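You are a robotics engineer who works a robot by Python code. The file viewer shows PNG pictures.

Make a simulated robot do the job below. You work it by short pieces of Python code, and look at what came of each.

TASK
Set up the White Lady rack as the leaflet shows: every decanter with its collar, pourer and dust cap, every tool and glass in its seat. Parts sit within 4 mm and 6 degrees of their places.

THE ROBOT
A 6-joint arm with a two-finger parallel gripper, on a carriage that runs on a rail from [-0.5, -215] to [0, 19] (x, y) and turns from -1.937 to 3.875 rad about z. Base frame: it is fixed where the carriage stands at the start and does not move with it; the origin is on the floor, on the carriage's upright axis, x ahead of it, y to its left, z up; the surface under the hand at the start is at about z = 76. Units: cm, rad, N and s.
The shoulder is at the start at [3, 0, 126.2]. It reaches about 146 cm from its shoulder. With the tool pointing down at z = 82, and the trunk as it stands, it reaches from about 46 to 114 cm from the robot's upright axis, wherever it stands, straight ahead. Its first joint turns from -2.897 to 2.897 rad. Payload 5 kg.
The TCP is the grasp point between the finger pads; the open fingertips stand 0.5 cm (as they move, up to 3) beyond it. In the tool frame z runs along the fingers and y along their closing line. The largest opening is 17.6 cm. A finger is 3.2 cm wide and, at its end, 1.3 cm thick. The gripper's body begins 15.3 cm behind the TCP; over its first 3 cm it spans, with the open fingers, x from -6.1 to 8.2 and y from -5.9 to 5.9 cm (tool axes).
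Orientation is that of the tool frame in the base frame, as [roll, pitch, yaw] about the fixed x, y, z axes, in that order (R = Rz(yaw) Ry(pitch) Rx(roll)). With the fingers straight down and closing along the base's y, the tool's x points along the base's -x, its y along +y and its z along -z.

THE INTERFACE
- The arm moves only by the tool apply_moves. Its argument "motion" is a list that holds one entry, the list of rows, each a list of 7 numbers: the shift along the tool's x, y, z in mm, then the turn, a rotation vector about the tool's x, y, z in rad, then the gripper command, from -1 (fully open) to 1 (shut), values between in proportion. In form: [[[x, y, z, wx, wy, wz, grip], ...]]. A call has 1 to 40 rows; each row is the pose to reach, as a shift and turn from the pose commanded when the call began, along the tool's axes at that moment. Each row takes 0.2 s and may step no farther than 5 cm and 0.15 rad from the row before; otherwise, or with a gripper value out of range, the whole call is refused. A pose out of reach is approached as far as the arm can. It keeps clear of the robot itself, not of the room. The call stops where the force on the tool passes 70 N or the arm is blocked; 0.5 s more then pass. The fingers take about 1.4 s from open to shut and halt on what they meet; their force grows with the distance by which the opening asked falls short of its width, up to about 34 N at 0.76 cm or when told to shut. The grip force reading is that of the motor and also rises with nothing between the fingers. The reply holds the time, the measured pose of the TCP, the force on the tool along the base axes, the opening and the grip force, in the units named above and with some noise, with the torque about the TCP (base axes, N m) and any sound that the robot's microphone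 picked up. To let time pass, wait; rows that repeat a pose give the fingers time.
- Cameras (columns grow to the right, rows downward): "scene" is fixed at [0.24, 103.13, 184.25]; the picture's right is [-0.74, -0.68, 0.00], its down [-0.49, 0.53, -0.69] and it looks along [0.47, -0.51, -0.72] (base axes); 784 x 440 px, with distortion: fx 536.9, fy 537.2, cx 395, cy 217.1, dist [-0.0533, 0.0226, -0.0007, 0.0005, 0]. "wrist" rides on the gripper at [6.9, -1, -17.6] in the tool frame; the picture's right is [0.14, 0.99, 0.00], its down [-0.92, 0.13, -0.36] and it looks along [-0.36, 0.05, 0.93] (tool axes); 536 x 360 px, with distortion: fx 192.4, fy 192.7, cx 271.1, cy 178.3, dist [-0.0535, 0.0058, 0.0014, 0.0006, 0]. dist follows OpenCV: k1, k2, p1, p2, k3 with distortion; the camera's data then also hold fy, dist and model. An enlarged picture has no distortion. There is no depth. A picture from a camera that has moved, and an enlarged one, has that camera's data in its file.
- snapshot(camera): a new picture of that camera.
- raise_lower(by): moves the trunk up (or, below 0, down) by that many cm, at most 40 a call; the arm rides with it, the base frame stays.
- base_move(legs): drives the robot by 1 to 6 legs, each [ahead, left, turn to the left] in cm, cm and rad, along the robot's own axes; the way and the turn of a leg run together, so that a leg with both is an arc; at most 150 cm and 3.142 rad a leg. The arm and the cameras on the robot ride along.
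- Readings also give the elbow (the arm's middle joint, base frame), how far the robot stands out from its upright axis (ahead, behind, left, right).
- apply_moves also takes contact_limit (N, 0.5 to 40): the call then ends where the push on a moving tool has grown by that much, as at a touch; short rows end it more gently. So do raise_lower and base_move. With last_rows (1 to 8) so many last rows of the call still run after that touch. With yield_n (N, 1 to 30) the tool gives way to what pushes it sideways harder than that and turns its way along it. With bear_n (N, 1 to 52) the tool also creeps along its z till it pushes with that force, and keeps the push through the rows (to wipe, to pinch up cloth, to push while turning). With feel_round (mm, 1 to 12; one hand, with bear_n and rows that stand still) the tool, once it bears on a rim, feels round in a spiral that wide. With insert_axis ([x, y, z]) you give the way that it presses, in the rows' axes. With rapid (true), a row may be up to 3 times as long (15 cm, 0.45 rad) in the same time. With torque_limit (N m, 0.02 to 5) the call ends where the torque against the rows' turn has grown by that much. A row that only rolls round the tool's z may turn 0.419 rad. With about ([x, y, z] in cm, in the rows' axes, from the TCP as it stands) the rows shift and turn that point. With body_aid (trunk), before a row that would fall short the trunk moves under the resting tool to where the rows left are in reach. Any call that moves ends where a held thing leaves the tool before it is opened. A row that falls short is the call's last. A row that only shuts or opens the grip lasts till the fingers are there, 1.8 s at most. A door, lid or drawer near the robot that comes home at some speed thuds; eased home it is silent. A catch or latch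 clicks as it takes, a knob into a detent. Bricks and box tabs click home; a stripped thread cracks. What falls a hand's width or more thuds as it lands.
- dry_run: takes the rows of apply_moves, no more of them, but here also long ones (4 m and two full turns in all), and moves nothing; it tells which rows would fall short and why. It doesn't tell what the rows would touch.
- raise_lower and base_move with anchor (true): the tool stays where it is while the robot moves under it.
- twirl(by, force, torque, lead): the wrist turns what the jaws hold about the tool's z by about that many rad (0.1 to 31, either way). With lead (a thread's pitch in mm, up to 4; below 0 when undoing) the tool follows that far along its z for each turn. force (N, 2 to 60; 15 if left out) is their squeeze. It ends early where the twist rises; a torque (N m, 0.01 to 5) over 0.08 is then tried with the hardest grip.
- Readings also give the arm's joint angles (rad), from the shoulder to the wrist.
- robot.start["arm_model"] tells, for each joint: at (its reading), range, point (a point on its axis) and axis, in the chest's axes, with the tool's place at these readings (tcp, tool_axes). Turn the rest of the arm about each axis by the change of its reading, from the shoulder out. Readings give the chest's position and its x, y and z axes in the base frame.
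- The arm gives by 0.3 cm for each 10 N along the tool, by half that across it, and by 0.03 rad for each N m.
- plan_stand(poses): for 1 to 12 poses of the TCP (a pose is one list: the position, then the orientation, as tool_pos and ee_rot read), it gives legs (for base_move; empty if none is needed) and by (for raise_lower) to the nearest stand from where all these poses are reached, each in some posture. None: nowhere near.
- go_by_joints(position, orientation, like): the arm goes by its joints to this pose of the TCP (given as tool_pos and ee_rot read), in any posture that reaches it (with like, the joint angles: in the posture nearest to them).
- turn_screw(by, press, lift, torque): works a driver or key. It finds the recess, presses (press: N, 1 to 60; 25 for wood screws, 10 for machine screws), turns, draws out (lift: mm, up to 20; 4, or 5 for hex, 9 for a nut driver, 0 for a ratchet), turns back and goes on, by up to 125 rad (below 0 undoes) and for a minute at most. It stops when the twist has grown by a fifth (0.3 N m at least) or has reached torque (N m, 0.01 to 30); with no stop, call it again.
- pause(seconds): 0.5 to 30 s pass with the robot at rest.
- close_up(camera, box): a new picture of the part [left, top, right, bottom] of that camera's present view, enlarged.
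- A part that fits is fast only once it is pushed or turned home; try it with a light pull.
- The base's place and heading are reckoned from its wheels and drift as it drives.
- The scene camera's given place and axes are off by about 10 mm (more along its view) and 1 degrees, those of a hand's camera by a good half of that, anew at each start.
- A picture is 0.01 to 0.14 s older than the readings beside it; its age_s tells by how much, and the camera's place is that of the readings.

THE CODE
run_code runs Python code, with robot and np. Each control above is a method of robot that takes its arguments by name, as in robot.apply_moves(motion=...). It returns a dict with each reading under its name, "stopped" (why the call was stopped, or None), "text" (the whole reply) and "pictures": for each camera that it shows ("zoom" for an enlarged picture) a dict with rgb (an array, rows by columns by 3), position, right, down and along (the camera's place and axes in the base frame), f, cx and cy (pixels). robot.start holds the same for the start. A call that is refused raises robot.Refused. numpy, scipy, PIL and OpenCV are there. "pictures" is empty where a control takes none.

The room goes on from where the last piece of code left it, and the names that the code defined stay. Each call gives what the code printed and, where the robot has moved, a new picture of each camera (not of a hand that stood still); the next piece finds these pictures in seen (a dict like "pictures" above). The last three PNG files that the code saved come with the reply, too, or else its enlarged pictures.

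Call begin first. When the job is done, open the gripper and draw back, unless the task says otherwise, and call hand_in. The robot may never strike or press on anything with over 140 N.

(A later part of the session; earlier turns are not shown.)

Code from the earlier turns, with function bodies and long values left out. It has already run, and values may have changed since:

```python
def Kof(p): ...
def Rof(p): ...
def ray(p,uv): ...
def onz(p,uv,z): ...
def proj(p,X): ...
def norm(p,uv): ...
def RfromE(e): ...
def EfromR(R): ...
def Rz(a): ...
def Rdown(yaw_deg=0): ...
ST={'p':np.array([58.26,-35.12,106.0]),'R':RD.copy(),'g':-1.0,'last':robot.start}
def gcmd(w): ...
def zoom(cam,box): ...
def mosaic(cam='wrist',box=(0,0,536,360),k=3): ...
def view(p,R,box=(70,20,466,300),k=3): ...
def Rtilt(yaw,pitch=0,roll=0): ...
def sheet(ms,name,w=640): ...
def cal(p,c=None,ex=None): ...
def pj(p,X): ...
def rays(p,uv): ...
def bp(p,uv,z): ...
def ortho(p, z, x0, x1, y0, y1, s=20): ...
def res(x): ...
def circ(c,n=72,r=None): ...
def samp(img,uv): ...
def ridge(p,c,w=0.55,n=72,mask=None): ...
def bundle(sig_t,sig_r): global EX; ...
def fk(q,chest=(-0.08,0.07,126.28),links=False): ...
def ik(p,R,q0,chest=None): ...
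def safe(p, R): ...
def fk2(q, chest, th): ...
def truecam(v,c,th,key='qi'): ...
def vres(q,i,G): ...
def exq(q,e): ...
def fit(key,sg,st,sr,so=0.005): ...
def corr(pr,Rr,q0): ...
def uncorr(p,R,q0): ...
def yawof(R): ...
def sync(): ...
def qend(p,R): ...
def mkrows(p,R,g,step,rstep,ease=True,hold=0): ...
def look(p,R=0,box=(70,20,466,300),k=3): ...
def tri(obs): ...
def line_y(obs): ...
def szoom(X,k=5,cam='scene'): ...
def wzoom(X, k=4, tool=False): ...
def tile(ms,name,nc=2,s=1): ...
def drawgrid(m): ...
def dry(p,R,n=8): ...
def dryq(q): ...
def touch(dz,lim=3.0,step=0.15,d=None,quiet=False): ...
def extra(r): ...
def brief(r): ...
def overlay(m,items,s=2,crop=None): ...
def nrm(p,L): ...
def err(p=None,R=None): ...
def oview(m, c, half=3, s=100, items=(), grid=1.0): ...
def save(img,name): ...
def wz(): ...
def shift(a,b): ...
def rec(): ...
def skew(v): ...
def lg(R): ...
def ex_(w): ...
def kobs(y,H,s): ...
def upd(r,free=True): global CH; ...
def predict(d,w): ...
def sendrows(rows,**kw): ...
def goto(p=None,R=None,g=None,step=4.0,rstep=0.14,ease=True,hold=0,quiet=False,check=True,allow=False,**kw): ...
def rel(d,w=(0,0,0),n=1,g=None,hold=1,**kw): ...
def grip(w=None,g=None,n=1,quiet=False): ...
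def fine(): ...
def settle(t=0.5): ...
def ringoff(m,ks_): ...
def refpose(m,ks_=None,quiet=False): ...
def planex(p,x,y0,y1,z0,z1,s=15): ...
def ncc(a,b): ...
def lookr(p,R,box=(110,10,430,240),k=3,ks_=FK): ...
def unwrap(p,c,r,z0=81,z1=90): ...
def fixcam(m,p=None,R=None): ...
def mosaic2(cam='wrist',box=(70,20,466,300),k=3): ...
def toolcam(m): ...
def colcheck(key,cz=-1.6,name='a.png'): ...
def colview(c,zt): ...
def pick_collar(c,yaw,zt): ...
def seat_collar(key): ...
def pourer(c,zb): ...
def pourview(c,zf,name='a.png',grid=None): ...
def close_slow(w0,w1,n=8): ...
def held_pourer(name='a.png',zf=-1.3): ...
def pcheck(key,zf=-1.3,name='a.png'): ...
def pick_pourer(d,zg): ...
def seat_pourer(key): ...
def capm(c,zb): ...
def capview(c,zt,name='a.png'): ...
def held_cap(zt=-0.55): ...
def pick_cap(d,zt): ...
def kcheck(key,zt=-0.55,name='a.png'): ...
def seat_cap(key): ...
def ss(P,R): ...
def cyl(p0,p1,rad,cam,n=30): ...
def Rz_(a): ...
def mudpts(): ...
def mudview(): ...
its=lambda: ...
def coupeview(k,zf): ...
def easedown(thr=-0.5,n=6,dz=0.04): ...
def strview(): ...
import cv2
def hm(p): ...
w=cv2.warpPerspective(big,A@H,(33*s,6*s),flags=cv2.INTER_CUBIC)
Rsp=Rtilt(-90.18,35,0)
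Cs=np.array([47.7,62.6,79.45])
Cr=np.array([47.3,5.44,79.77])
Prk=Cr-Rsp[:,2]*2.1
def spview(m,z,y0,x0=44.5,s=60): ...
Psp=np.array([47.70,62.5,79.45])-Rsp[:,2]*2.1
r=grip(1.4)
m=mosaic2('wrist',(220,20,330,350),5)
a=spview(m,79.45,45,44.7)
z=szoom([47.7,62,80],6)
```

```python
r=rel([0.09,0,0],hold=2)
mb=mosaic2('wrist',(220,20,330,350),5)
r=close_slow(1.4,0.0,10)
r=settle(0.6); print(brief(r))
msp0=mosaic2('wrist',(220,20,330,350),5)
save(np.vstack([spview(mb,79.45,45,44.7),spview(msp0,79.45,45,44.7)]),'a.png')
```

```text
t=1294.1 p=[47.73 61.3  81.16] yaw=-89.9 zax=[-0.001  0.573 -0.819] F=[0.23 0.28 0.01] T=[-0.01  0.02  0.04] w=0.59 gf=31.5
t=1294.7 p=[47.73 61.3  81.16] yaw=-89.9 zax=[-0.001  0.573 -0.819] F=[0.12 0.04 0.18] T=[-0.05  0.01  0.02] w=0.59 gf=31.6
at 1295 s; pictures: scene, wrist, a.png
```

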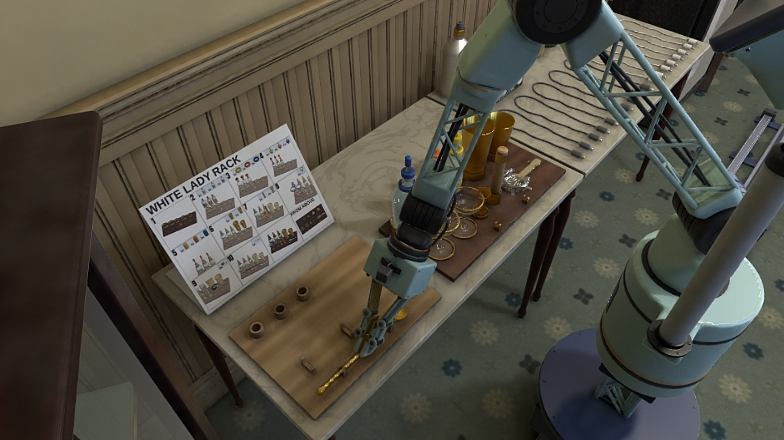

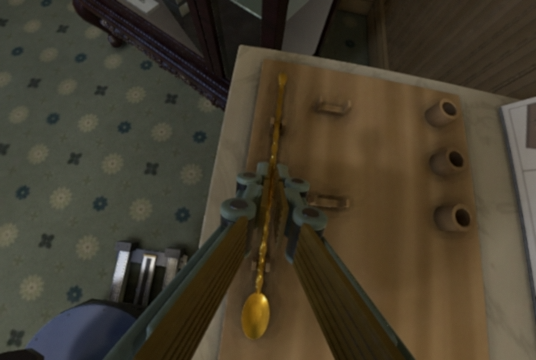

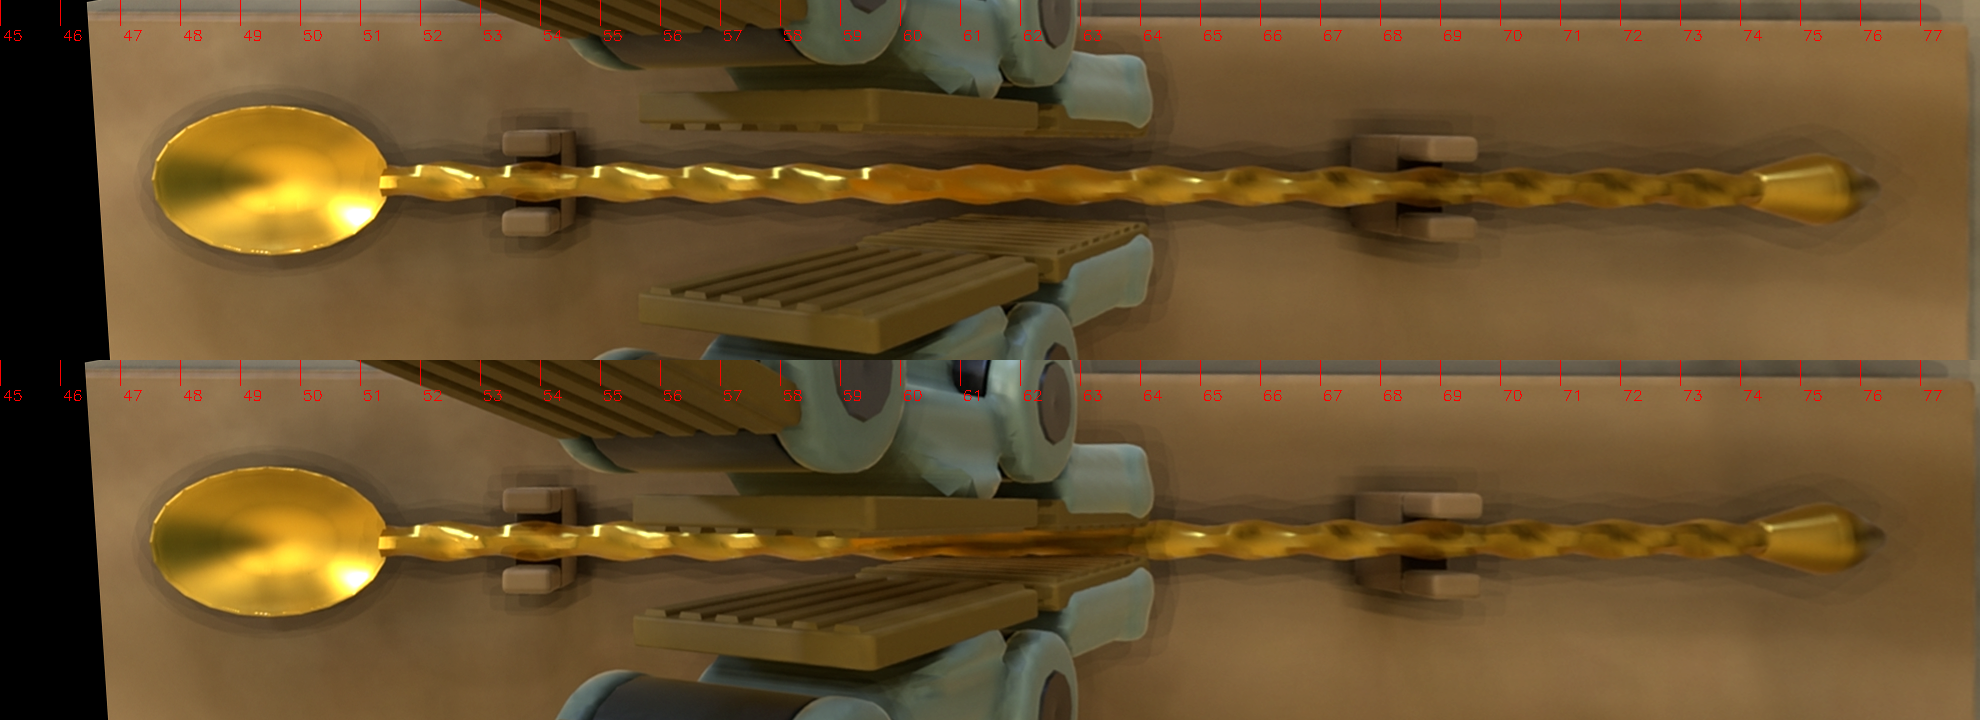

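```python
PSp=ST['p'].copy(); print(PSp)
r=goto([47.73,61.3,83.5],Rsp,step=0.4,contact_limit=4); print(r['stopped'])
r=goto([48.5,58,95],Rsp,step=2.5)
r=goto([50,45,95],Rsp,step=2.5)
r=goto([49.5,33,95],Rsp,step=2.5)
r=goto([47.3,20,95],Rsp,step=2.5)
r=goto([47.1,4.3,95],Rsp,step=2)
settle(0.5)
m=mosaic2('wrist',(220,20,330,350),5)
tile([msp0['rgb'],m['rgb']],'a.png',2,1)
```

```text
[47.731 61.301 81.163]
t=1296.7 p=[47.74 61.3  83.52] yaw=-89.9 zax=[-0.001  0.574 -0.819] F=[-0.4  0.2  0. ] T=[-0.02 -0.01 -0.02] w=0.59 gf=31.2
None
t=1298.8 p=[48.44 57.99 94.97] yaw=-90.1 zax=[-0.002  0.572 -0.82 ] F=[-0.9 -0.2 -0.3] T=[0.03 0.01 0.01] w=0.59 gf=31.7
t=1300.6 p=[50.07 44.97 94.9 ] yaw=-90.0 zax=[-0.002  0.574 -0.819] F=[-0.7 -0.7 -0.2] T=[0.01 0.01 0.03] w=0.59 gf=31.8
t=1302.7 p=[49.49 33.08 95.12] yaw=-90.2 zax=[-0.001  0.573 -0.82 ] F=[ 1.1 -0.2 -0.9] T=[0.   0.01 0.  ] w=0.59 gf=31.5
t=1304.7 p=[47.24 19.97 94.91] yaw=-90.2 zax=[-0.001  0.573 -0.82 ] F=[0.5 0.2 0. ] T=[0.01 0.07 0.  ] w=0.59 gf=31.8
t=1307.4 p=[47.11  4.36 94.99] yaw=-90.3 zax=[-0.     0.573 -0.819] F=[-0.7  0.4  0.4] T=[0.05 0.02 0.05] w=0.59 gf=31.7
at 1308 s; pictures: scene, wrist, a.png
```

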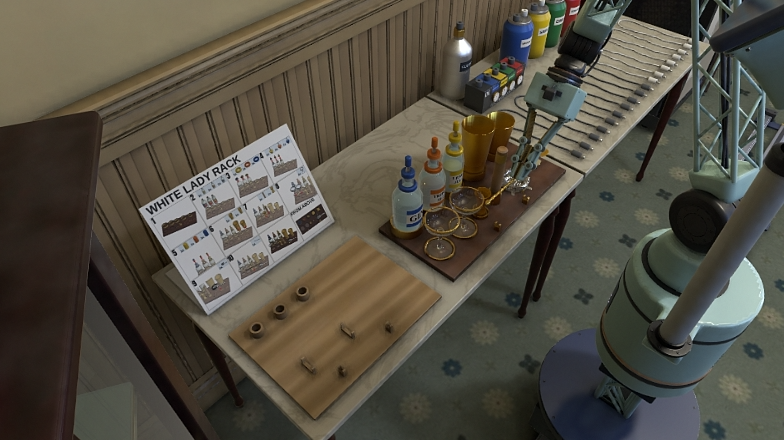

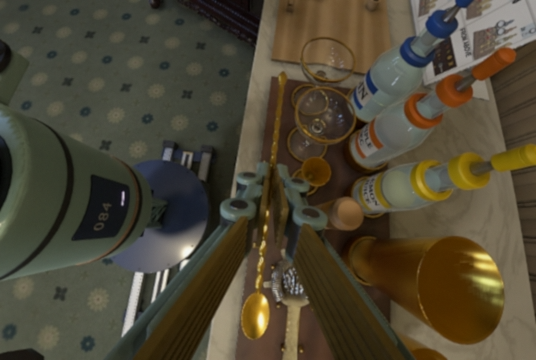

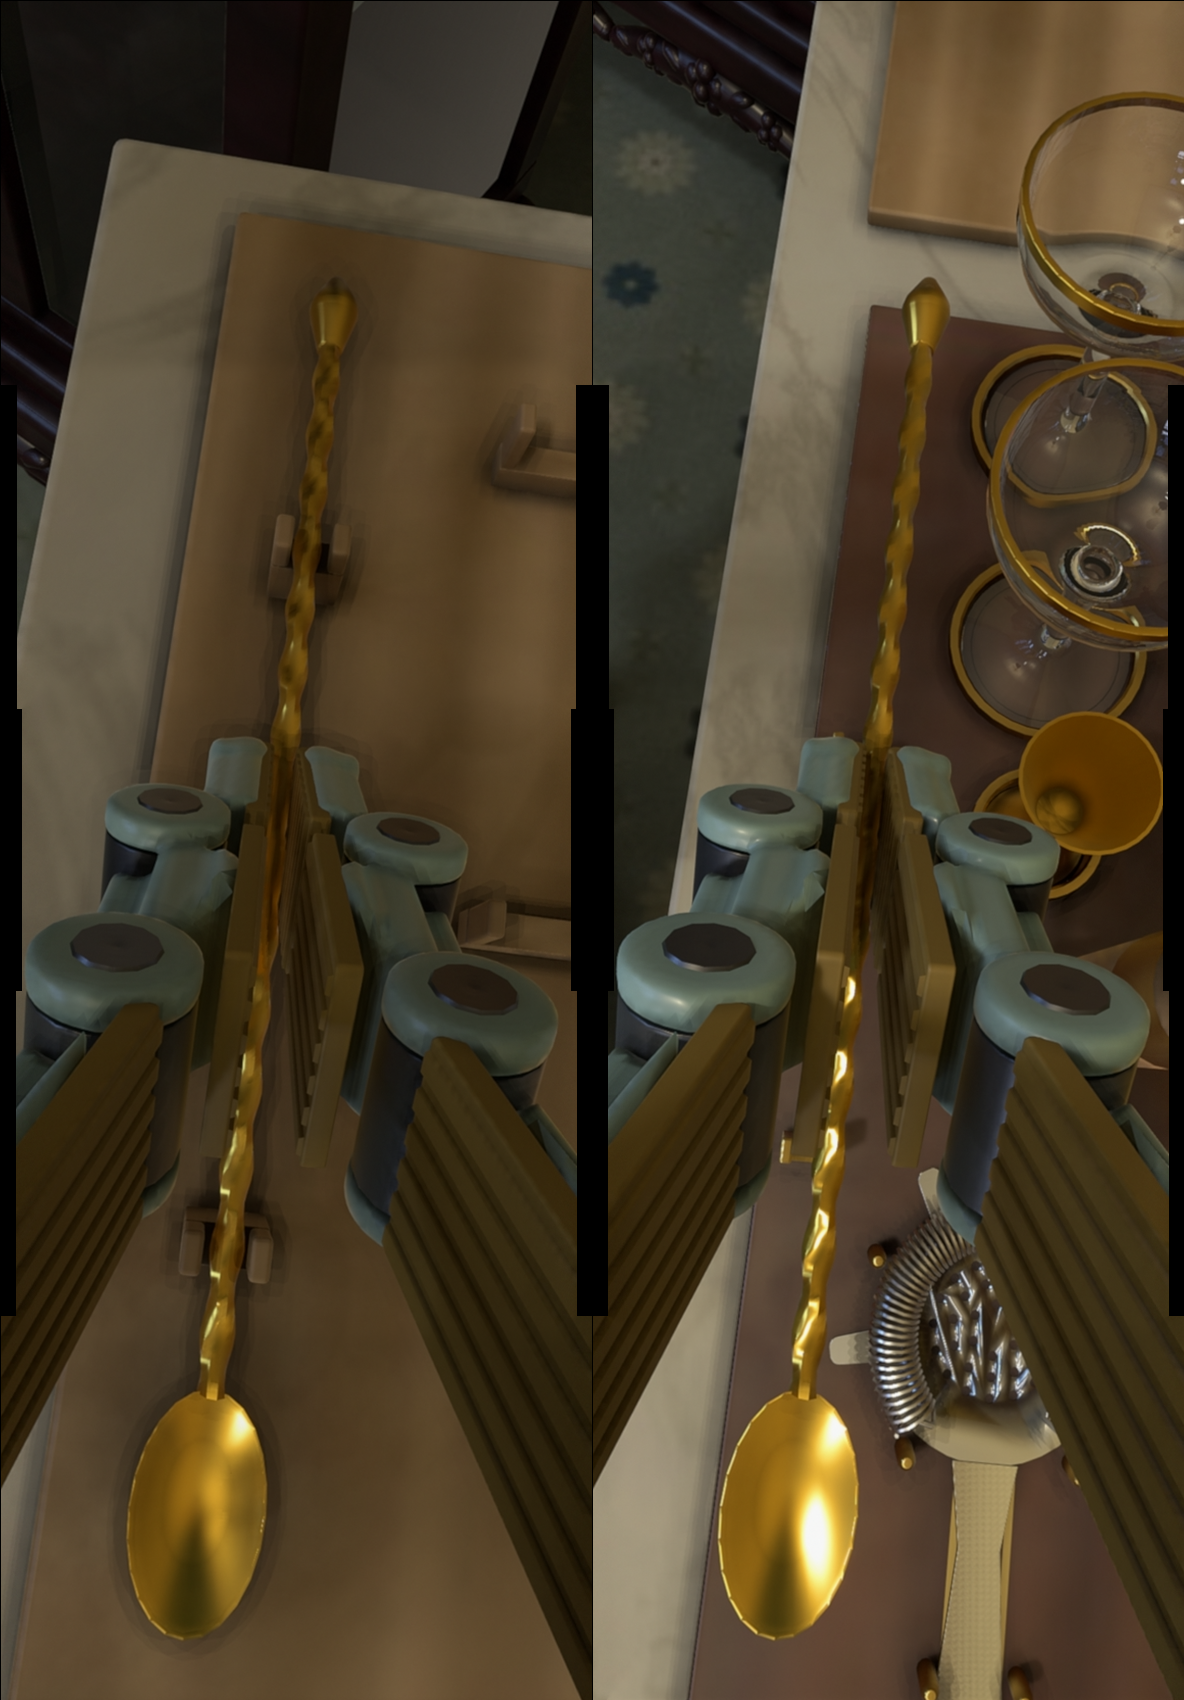

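```python
r=goto([46.9,4.25,86],Rsp,step=1.0,contact_limit=3); print(r['stopped'])
r=goto([47.15,4.25,82.8],Rsp,step=0.5,contact_limit=3); print(r['stopped'])
settle(0.5)
def spchk():
    m=mosaic2('wrist',(220,20,330,350),5)
    zs=79.45+ST['p'][2]-81.16; print('spoon z',zs,ST['p'],m['position'])
    save(np.vstack([w,spview(m,zs,-12),spview(m,80.5,-12)]),'a.png')
    z=szoom([47.3,4.5,80],5); save(cv2.resize(z['rgb'],None,fx=2,fy=2,interpolation=cv2.INTER_CUBIC),'b.png')
    return m,z
m,z=spchk()
```

```text
t=1312.4 p=[46.88  4.28 86.06] yaw=-90.3 zax=[-0.001  0.573 -0.82 ] F=[-0.7 -0.1 -0.6] T=[ 0.02  0.02 -0.01] w=0.59 gf=31.5
None
t=1314.9 p=[47.17  4.25 82.76] yaw=-90.3 zax=[-0.001  0.573 -0.82 ] F=[ 0.2 -0.5  0.1] T=[ 0.01 -0.01  0.01] w=0.59 gf=31.8
None
spoon z 81.05782358144378 [47.173  4.247 82.768] [ 46.091   0.633 100.766]
at 1315 s; pictures: scene, wrist, a.png, b.png
```

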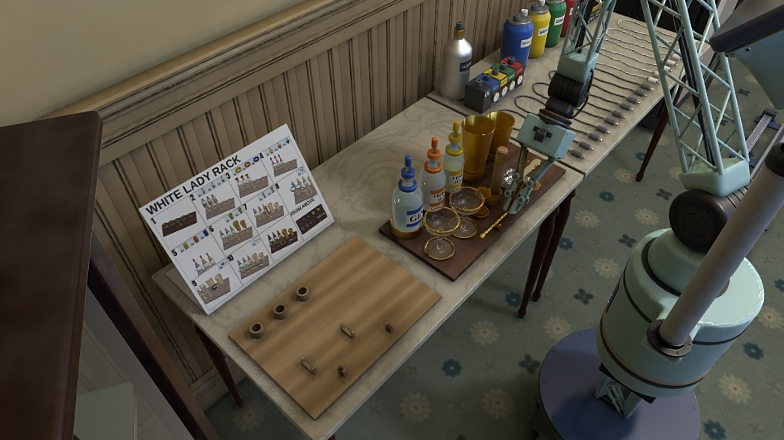

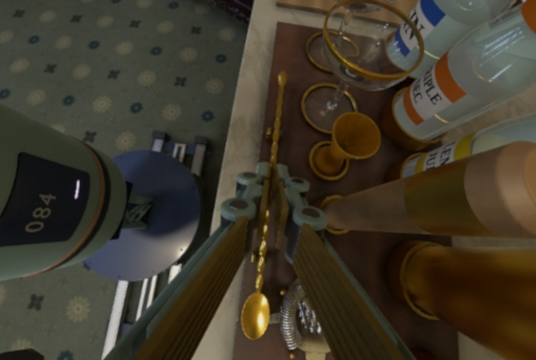

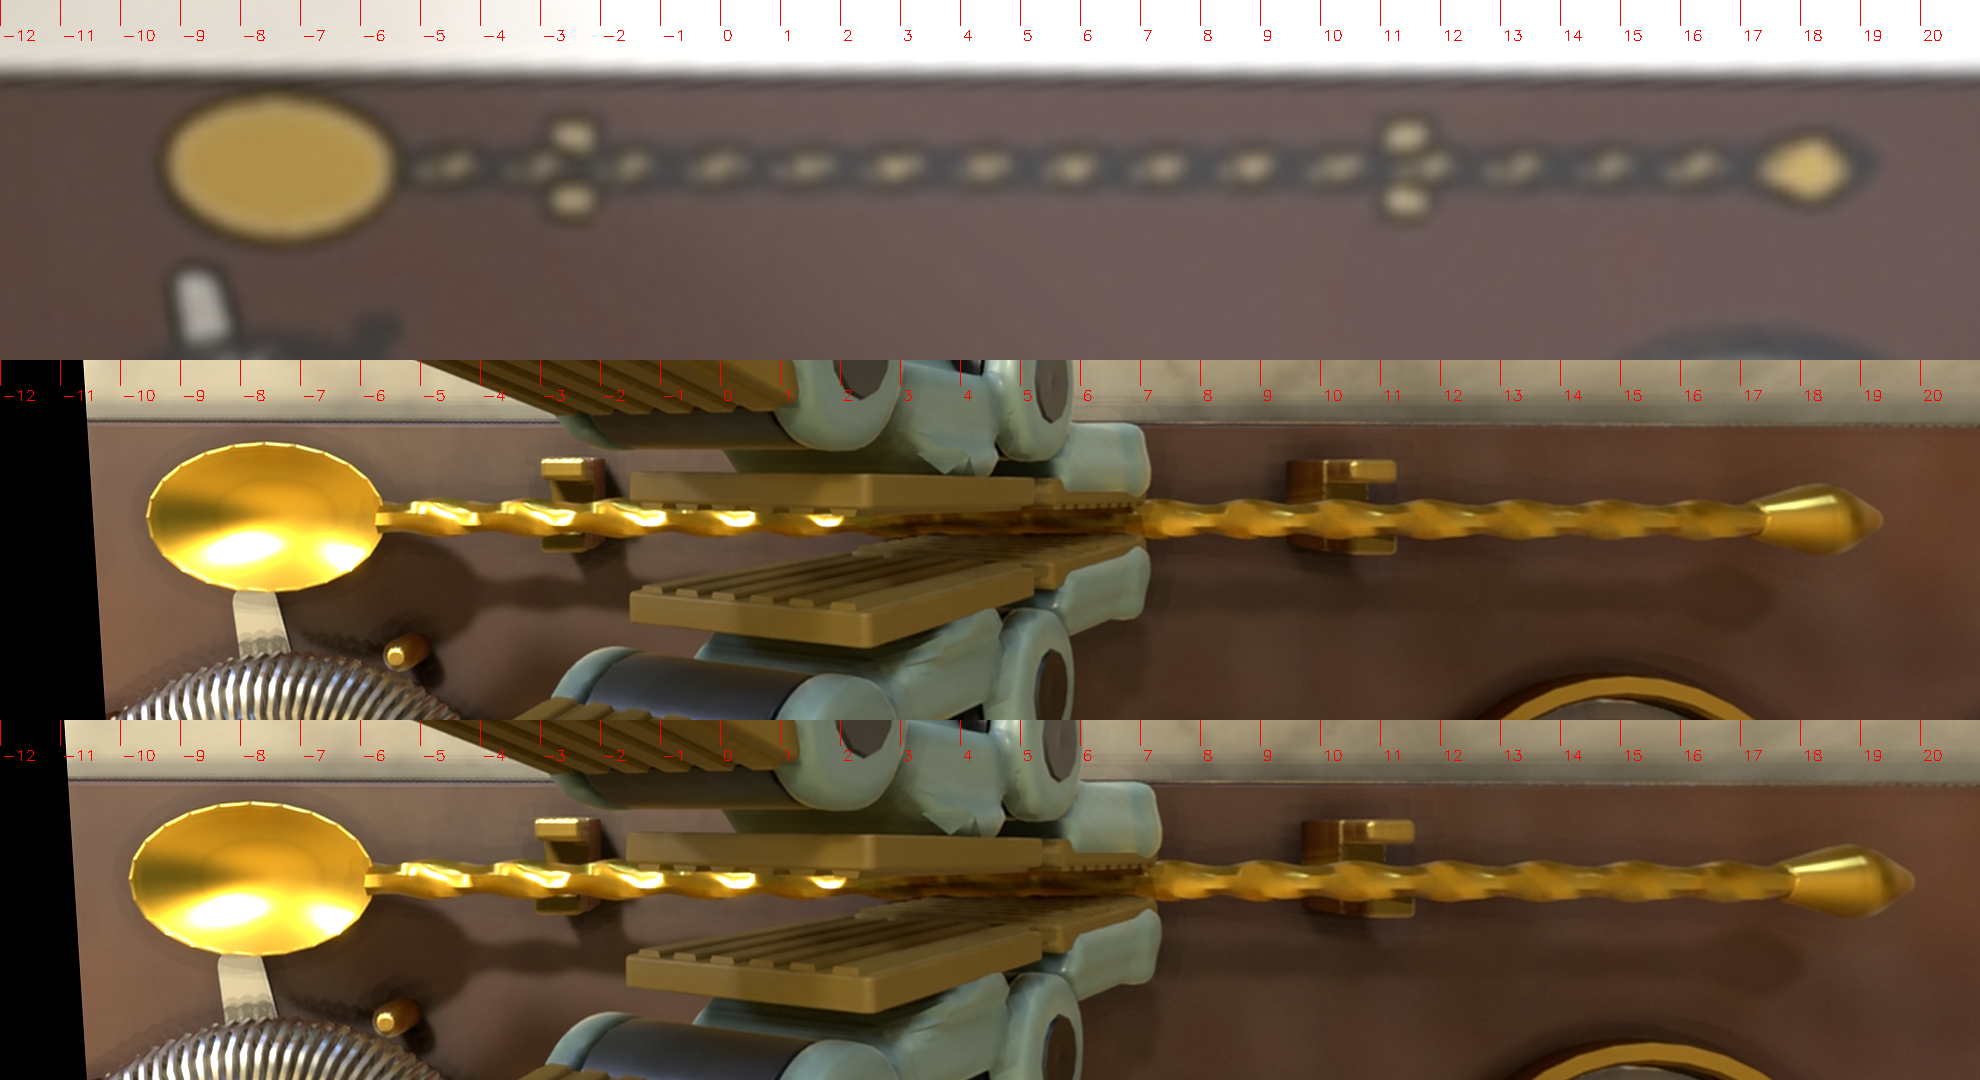

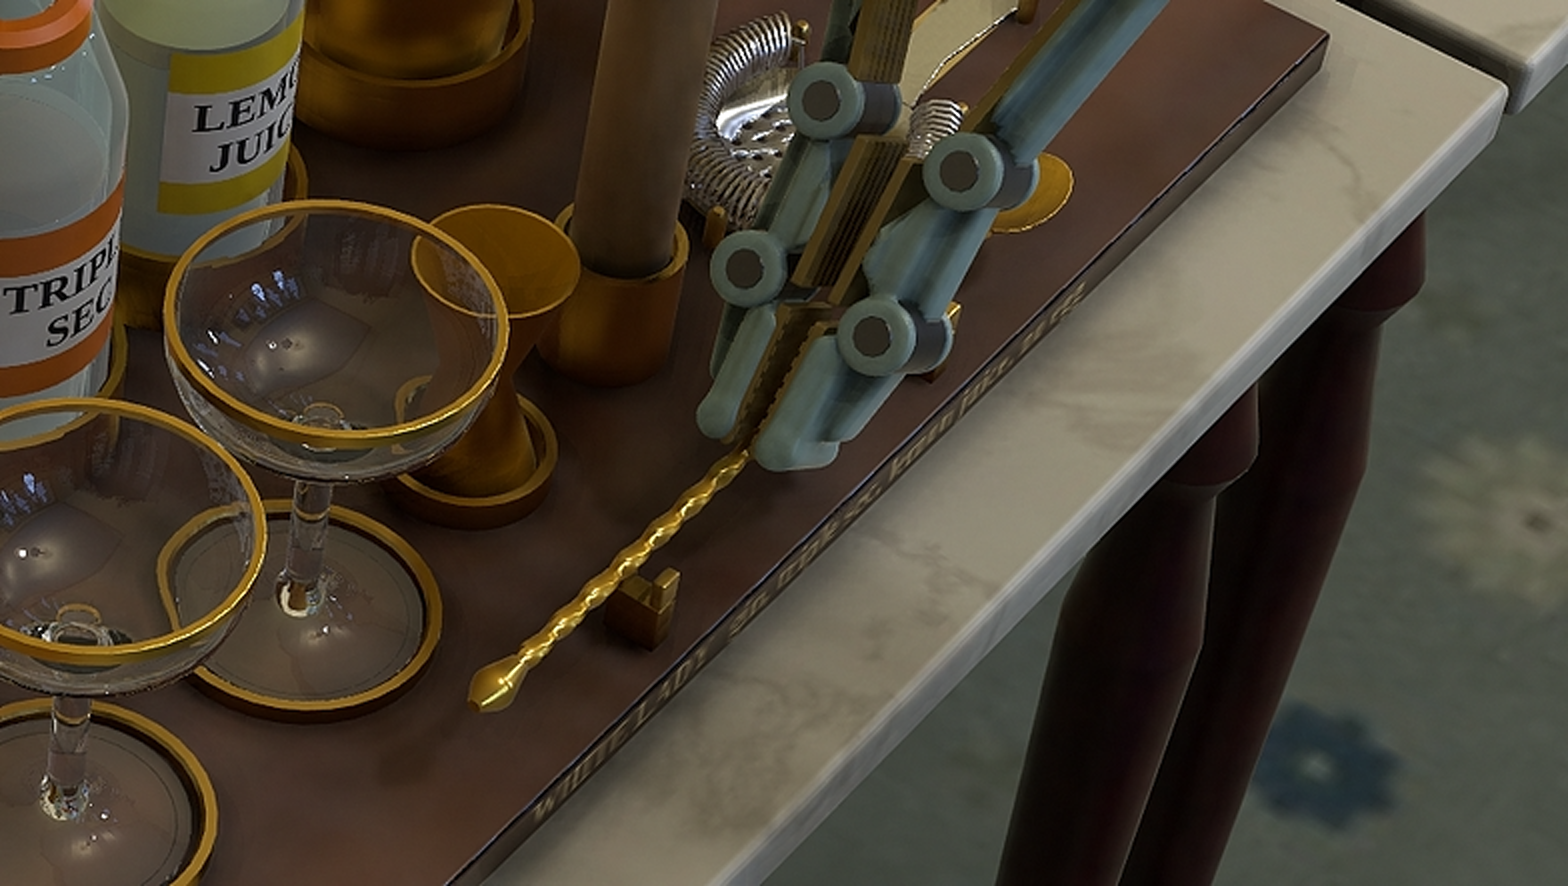

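```python
r=rel([-0.2,-0.15,-0.3],n=2,hold=2)
settle(0.5)
m,z=spchk()
```

```text
spoon z 80.83091751272383 [46.981  4.072 82.541] [ 45.91    0.472 100.542]
at 1317 s; pictures: scene, wrist, a.png, b.png
```

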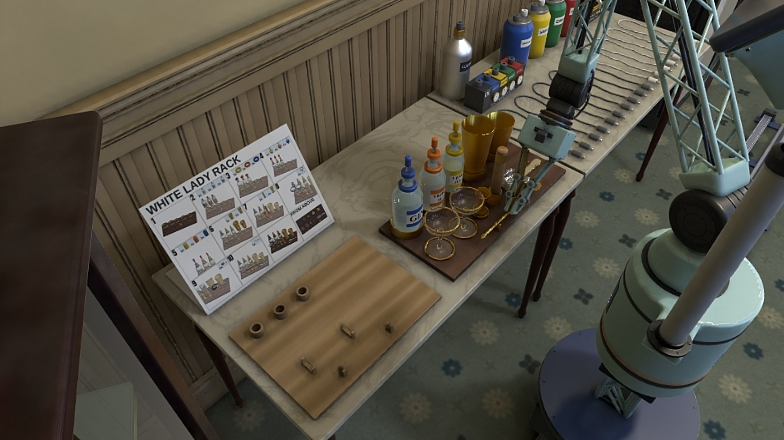

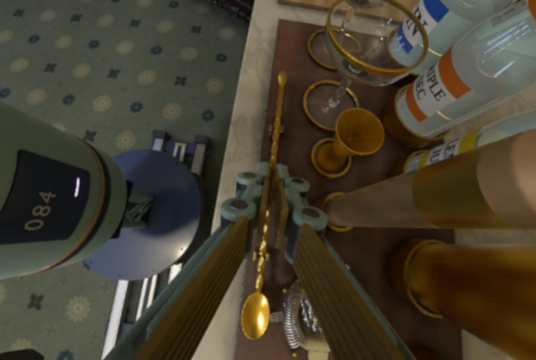

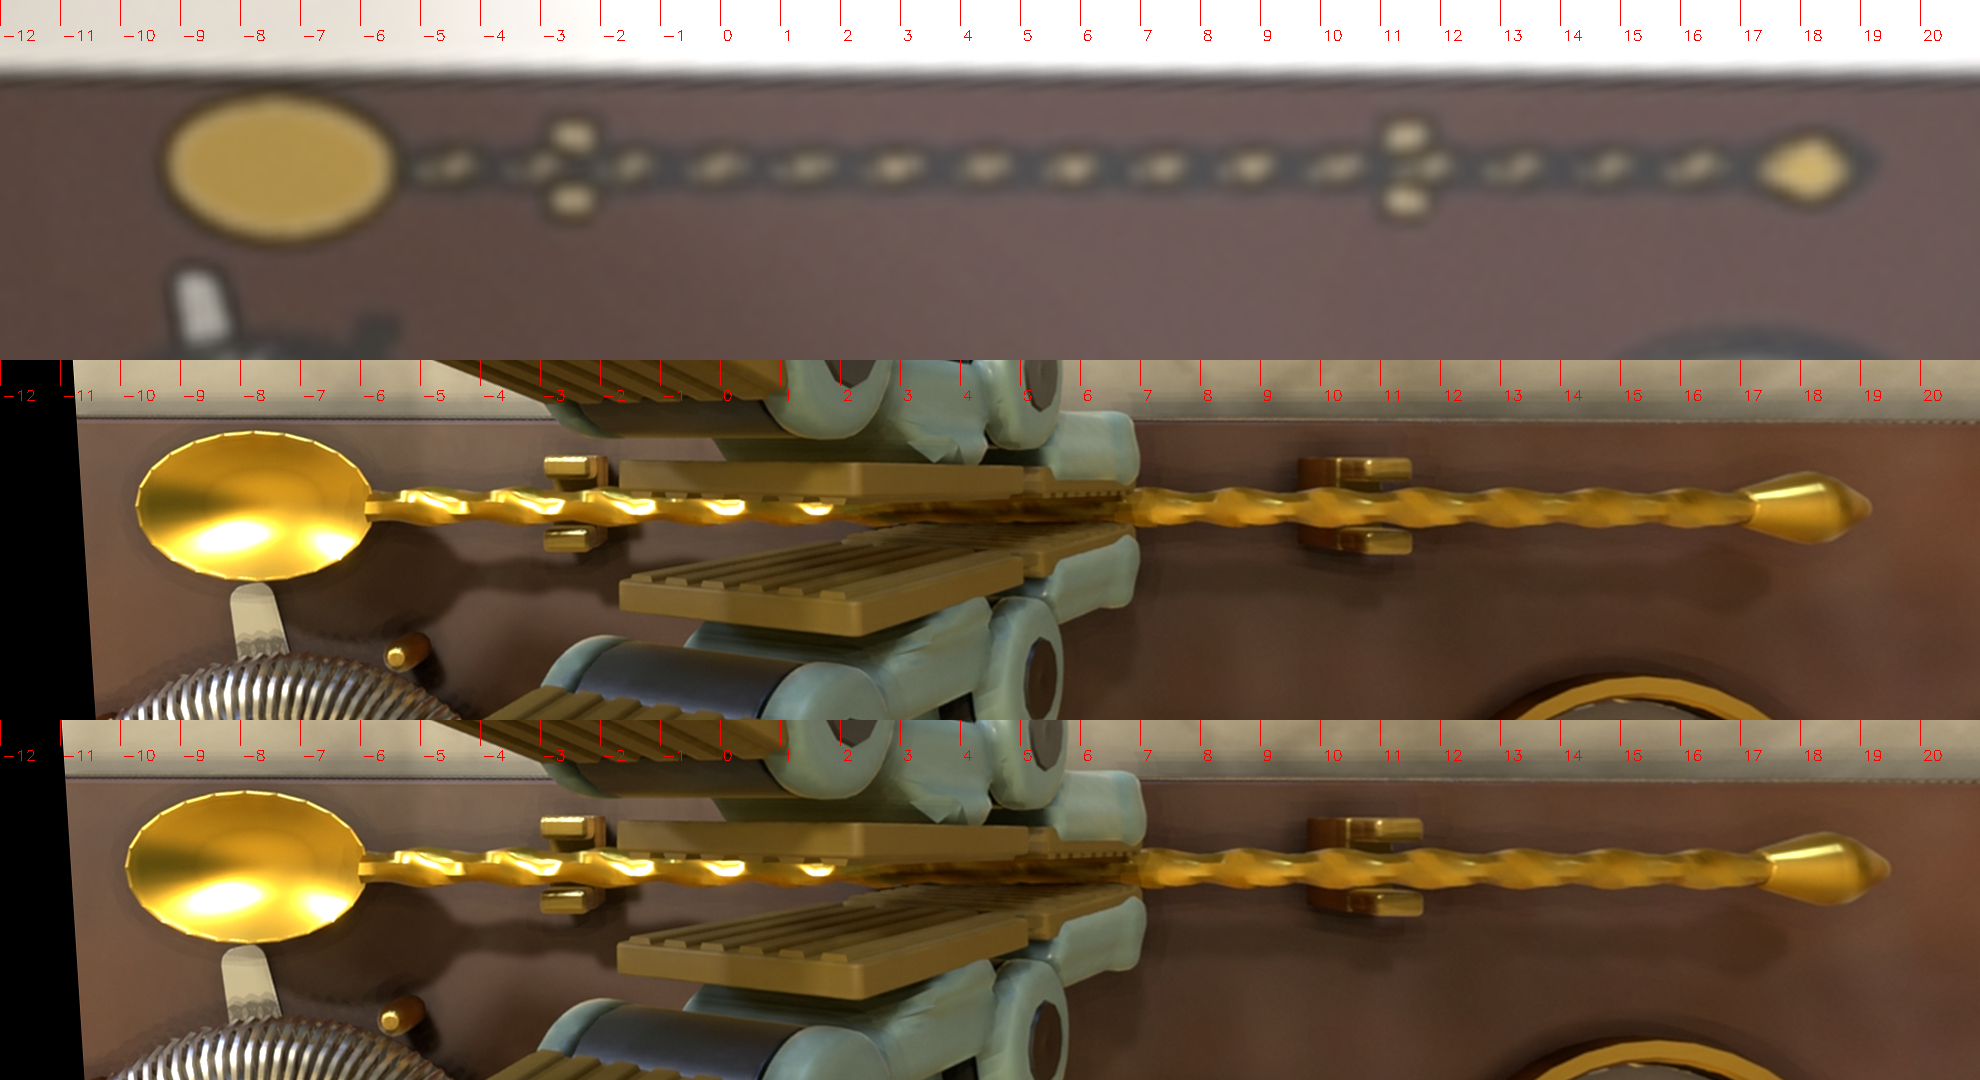

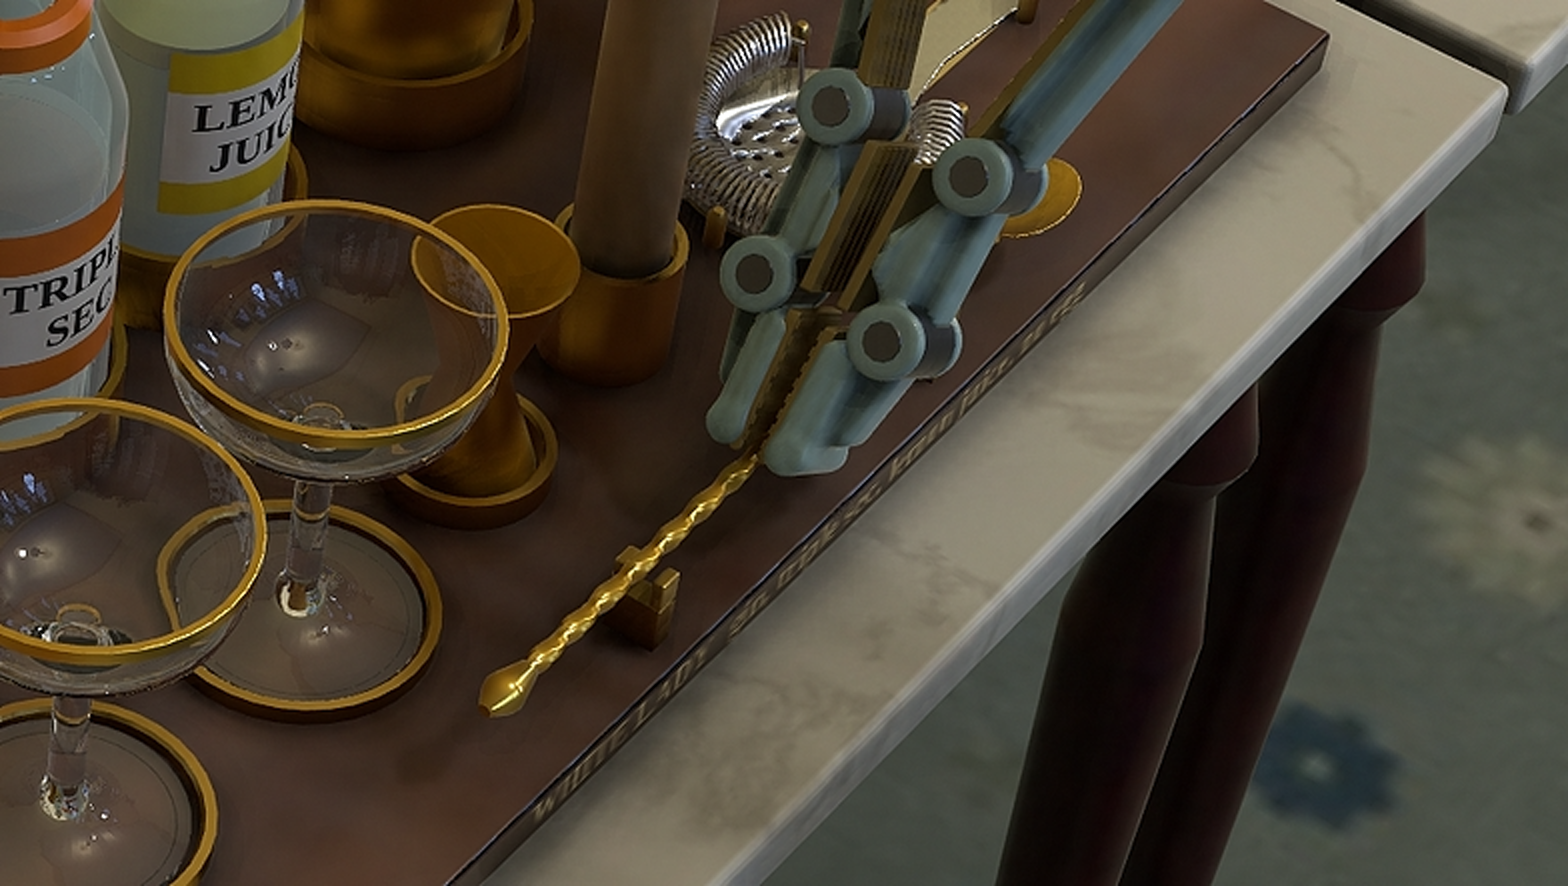

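```python
r=rel([0,0.1,0],hold=2)
r=touch(1.5,lim=2.0,step=0.05)
r=settle(0.8); print(brief(r))
m,z=spchk()
```

```text
t=1322.8 p=[46.98  4.2  81.35] yaw=-90.1 zax=[ 0.002  0.575 -0.818] F=[-0.1 -0.2 -1. ] T=[-0.01 -0.01  0.  ] w=0.59 gf=31.4 STOP:stopped in row 24: the force on the tool changed by as much as was asked; t
t=1323.6 p=[46.93  4.14 81.36] yaw=-90.1 zax=[ 0.002  0.576 -0.818] F=[ 0.    0.2  -0.03] T=[ 0.   -0.02 -0.01] w=0.59 gf=31.6
spoon z 79.65305713136146 [46.935  4.136 81.363] [45.782  0.463 99.345]
at 1324 s; pictures: scene, wrist, a.png, b.png
```

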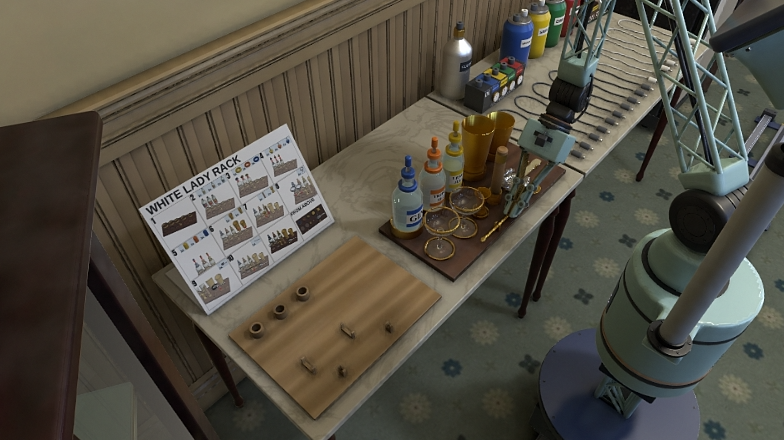

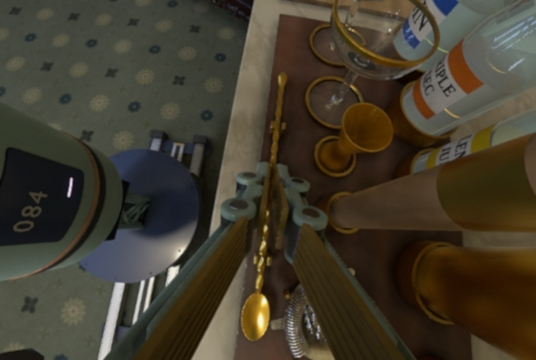

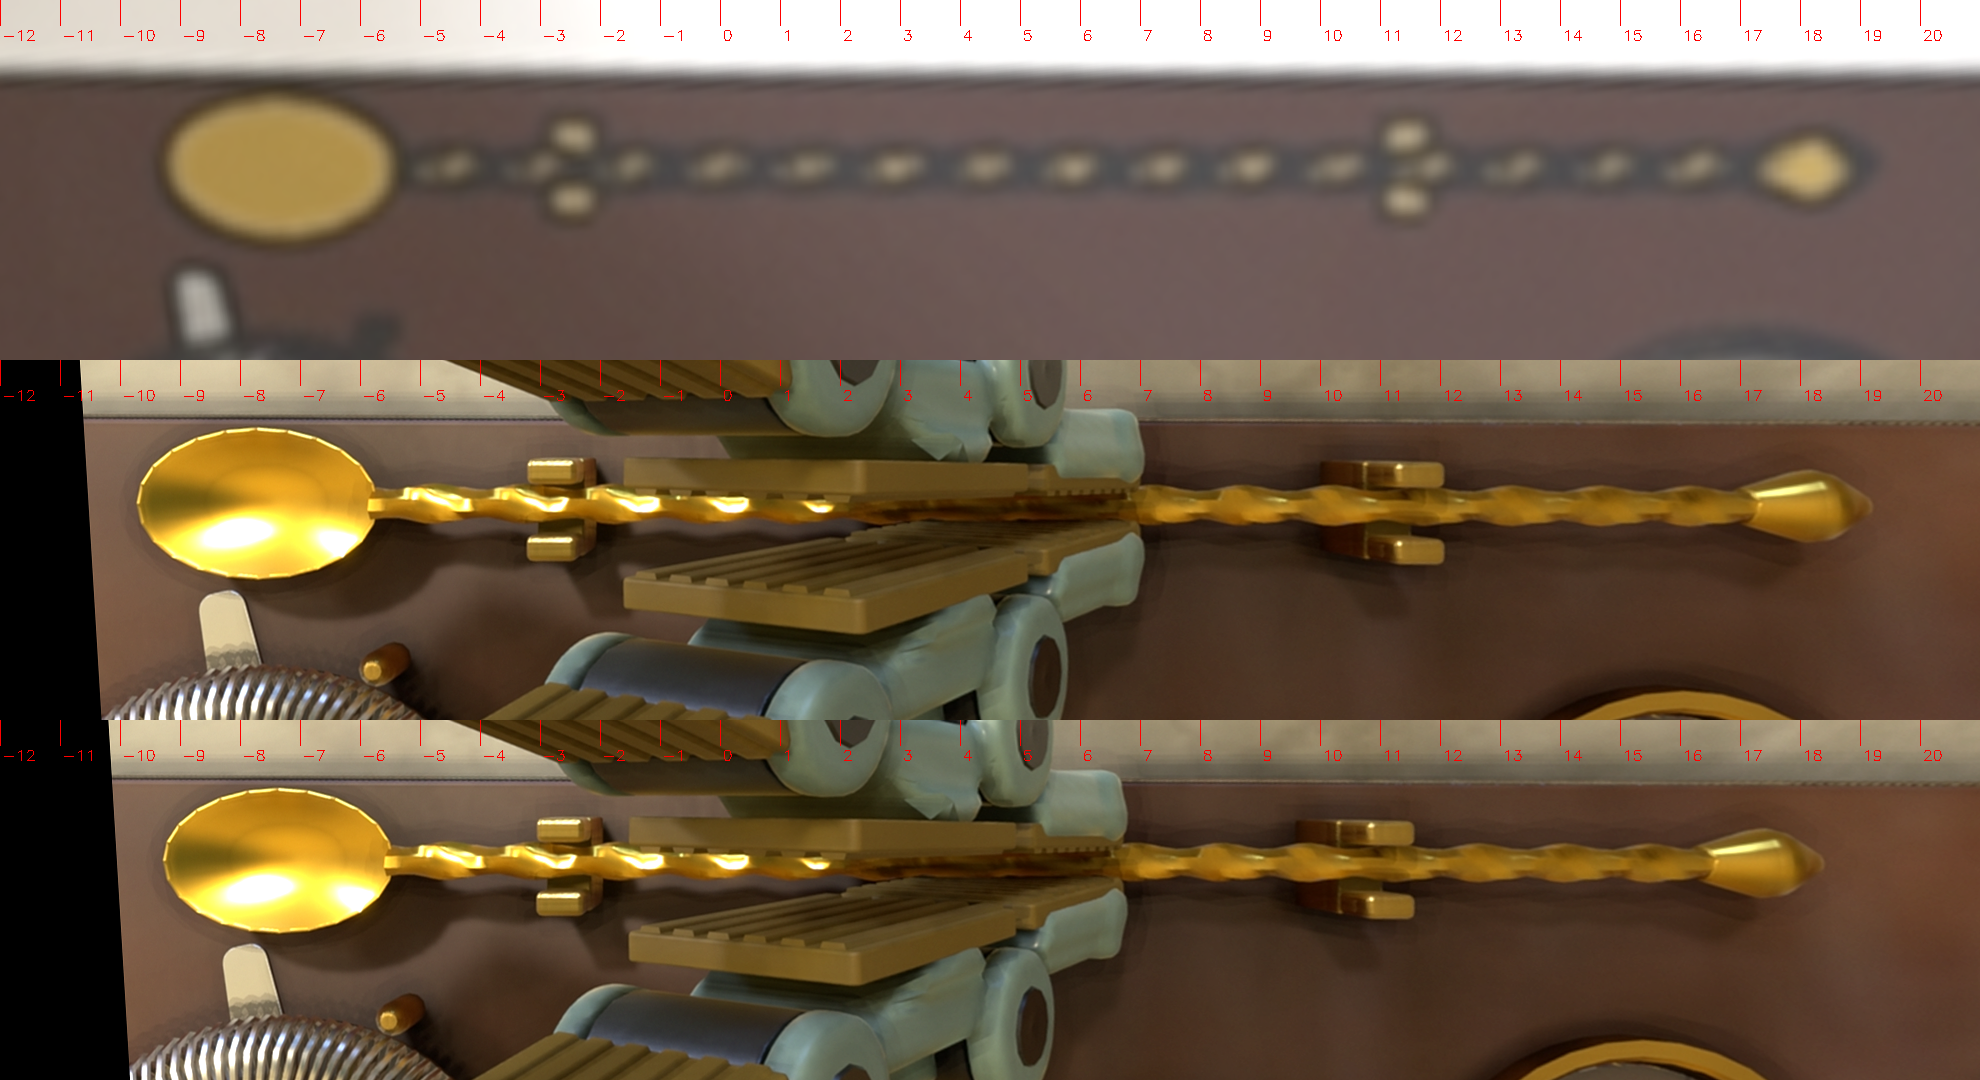

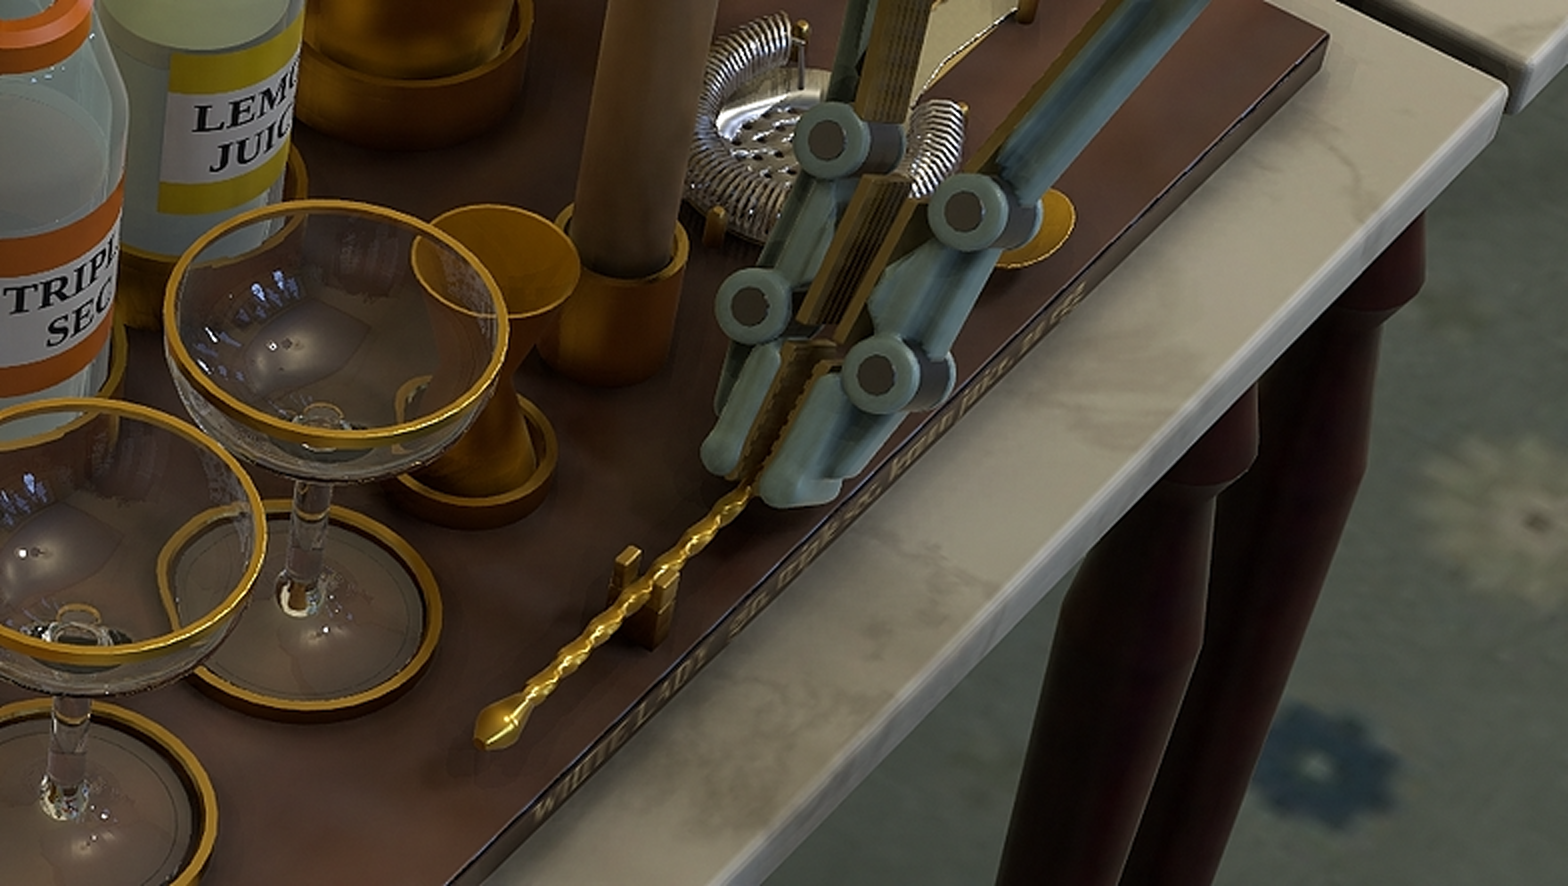

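```python
mpre=m
r=close_slow(0.0,1.2,10)
r=grip(2.0)
r=settle(1.5)
m,z=spchk()
```

```text
t=1326.5 p=[46.93  4.14 81.37] yaw=-90.1 zax=[ 0.002  0.576 -0.818] F=[ 0.13  0.27 -0.29] T=[ 0.   -0.02 -0.02] w=1.45 gf=0.1
t=1327.1 p=[46.93  4.14 81.37] yaw=-90.1 zax=[ 0.002  0.576 -0.818] F=[-0.07 -0.06  0.04] T=[0.   0.01 0.  ] w=1.96 gf=0.1
spoon z 79.65655683904063 [46.935  4.136 81.367] [45.782  0.463 99.348]
at 1329 s; pictures: scene, wrist, a.png, b.png
```

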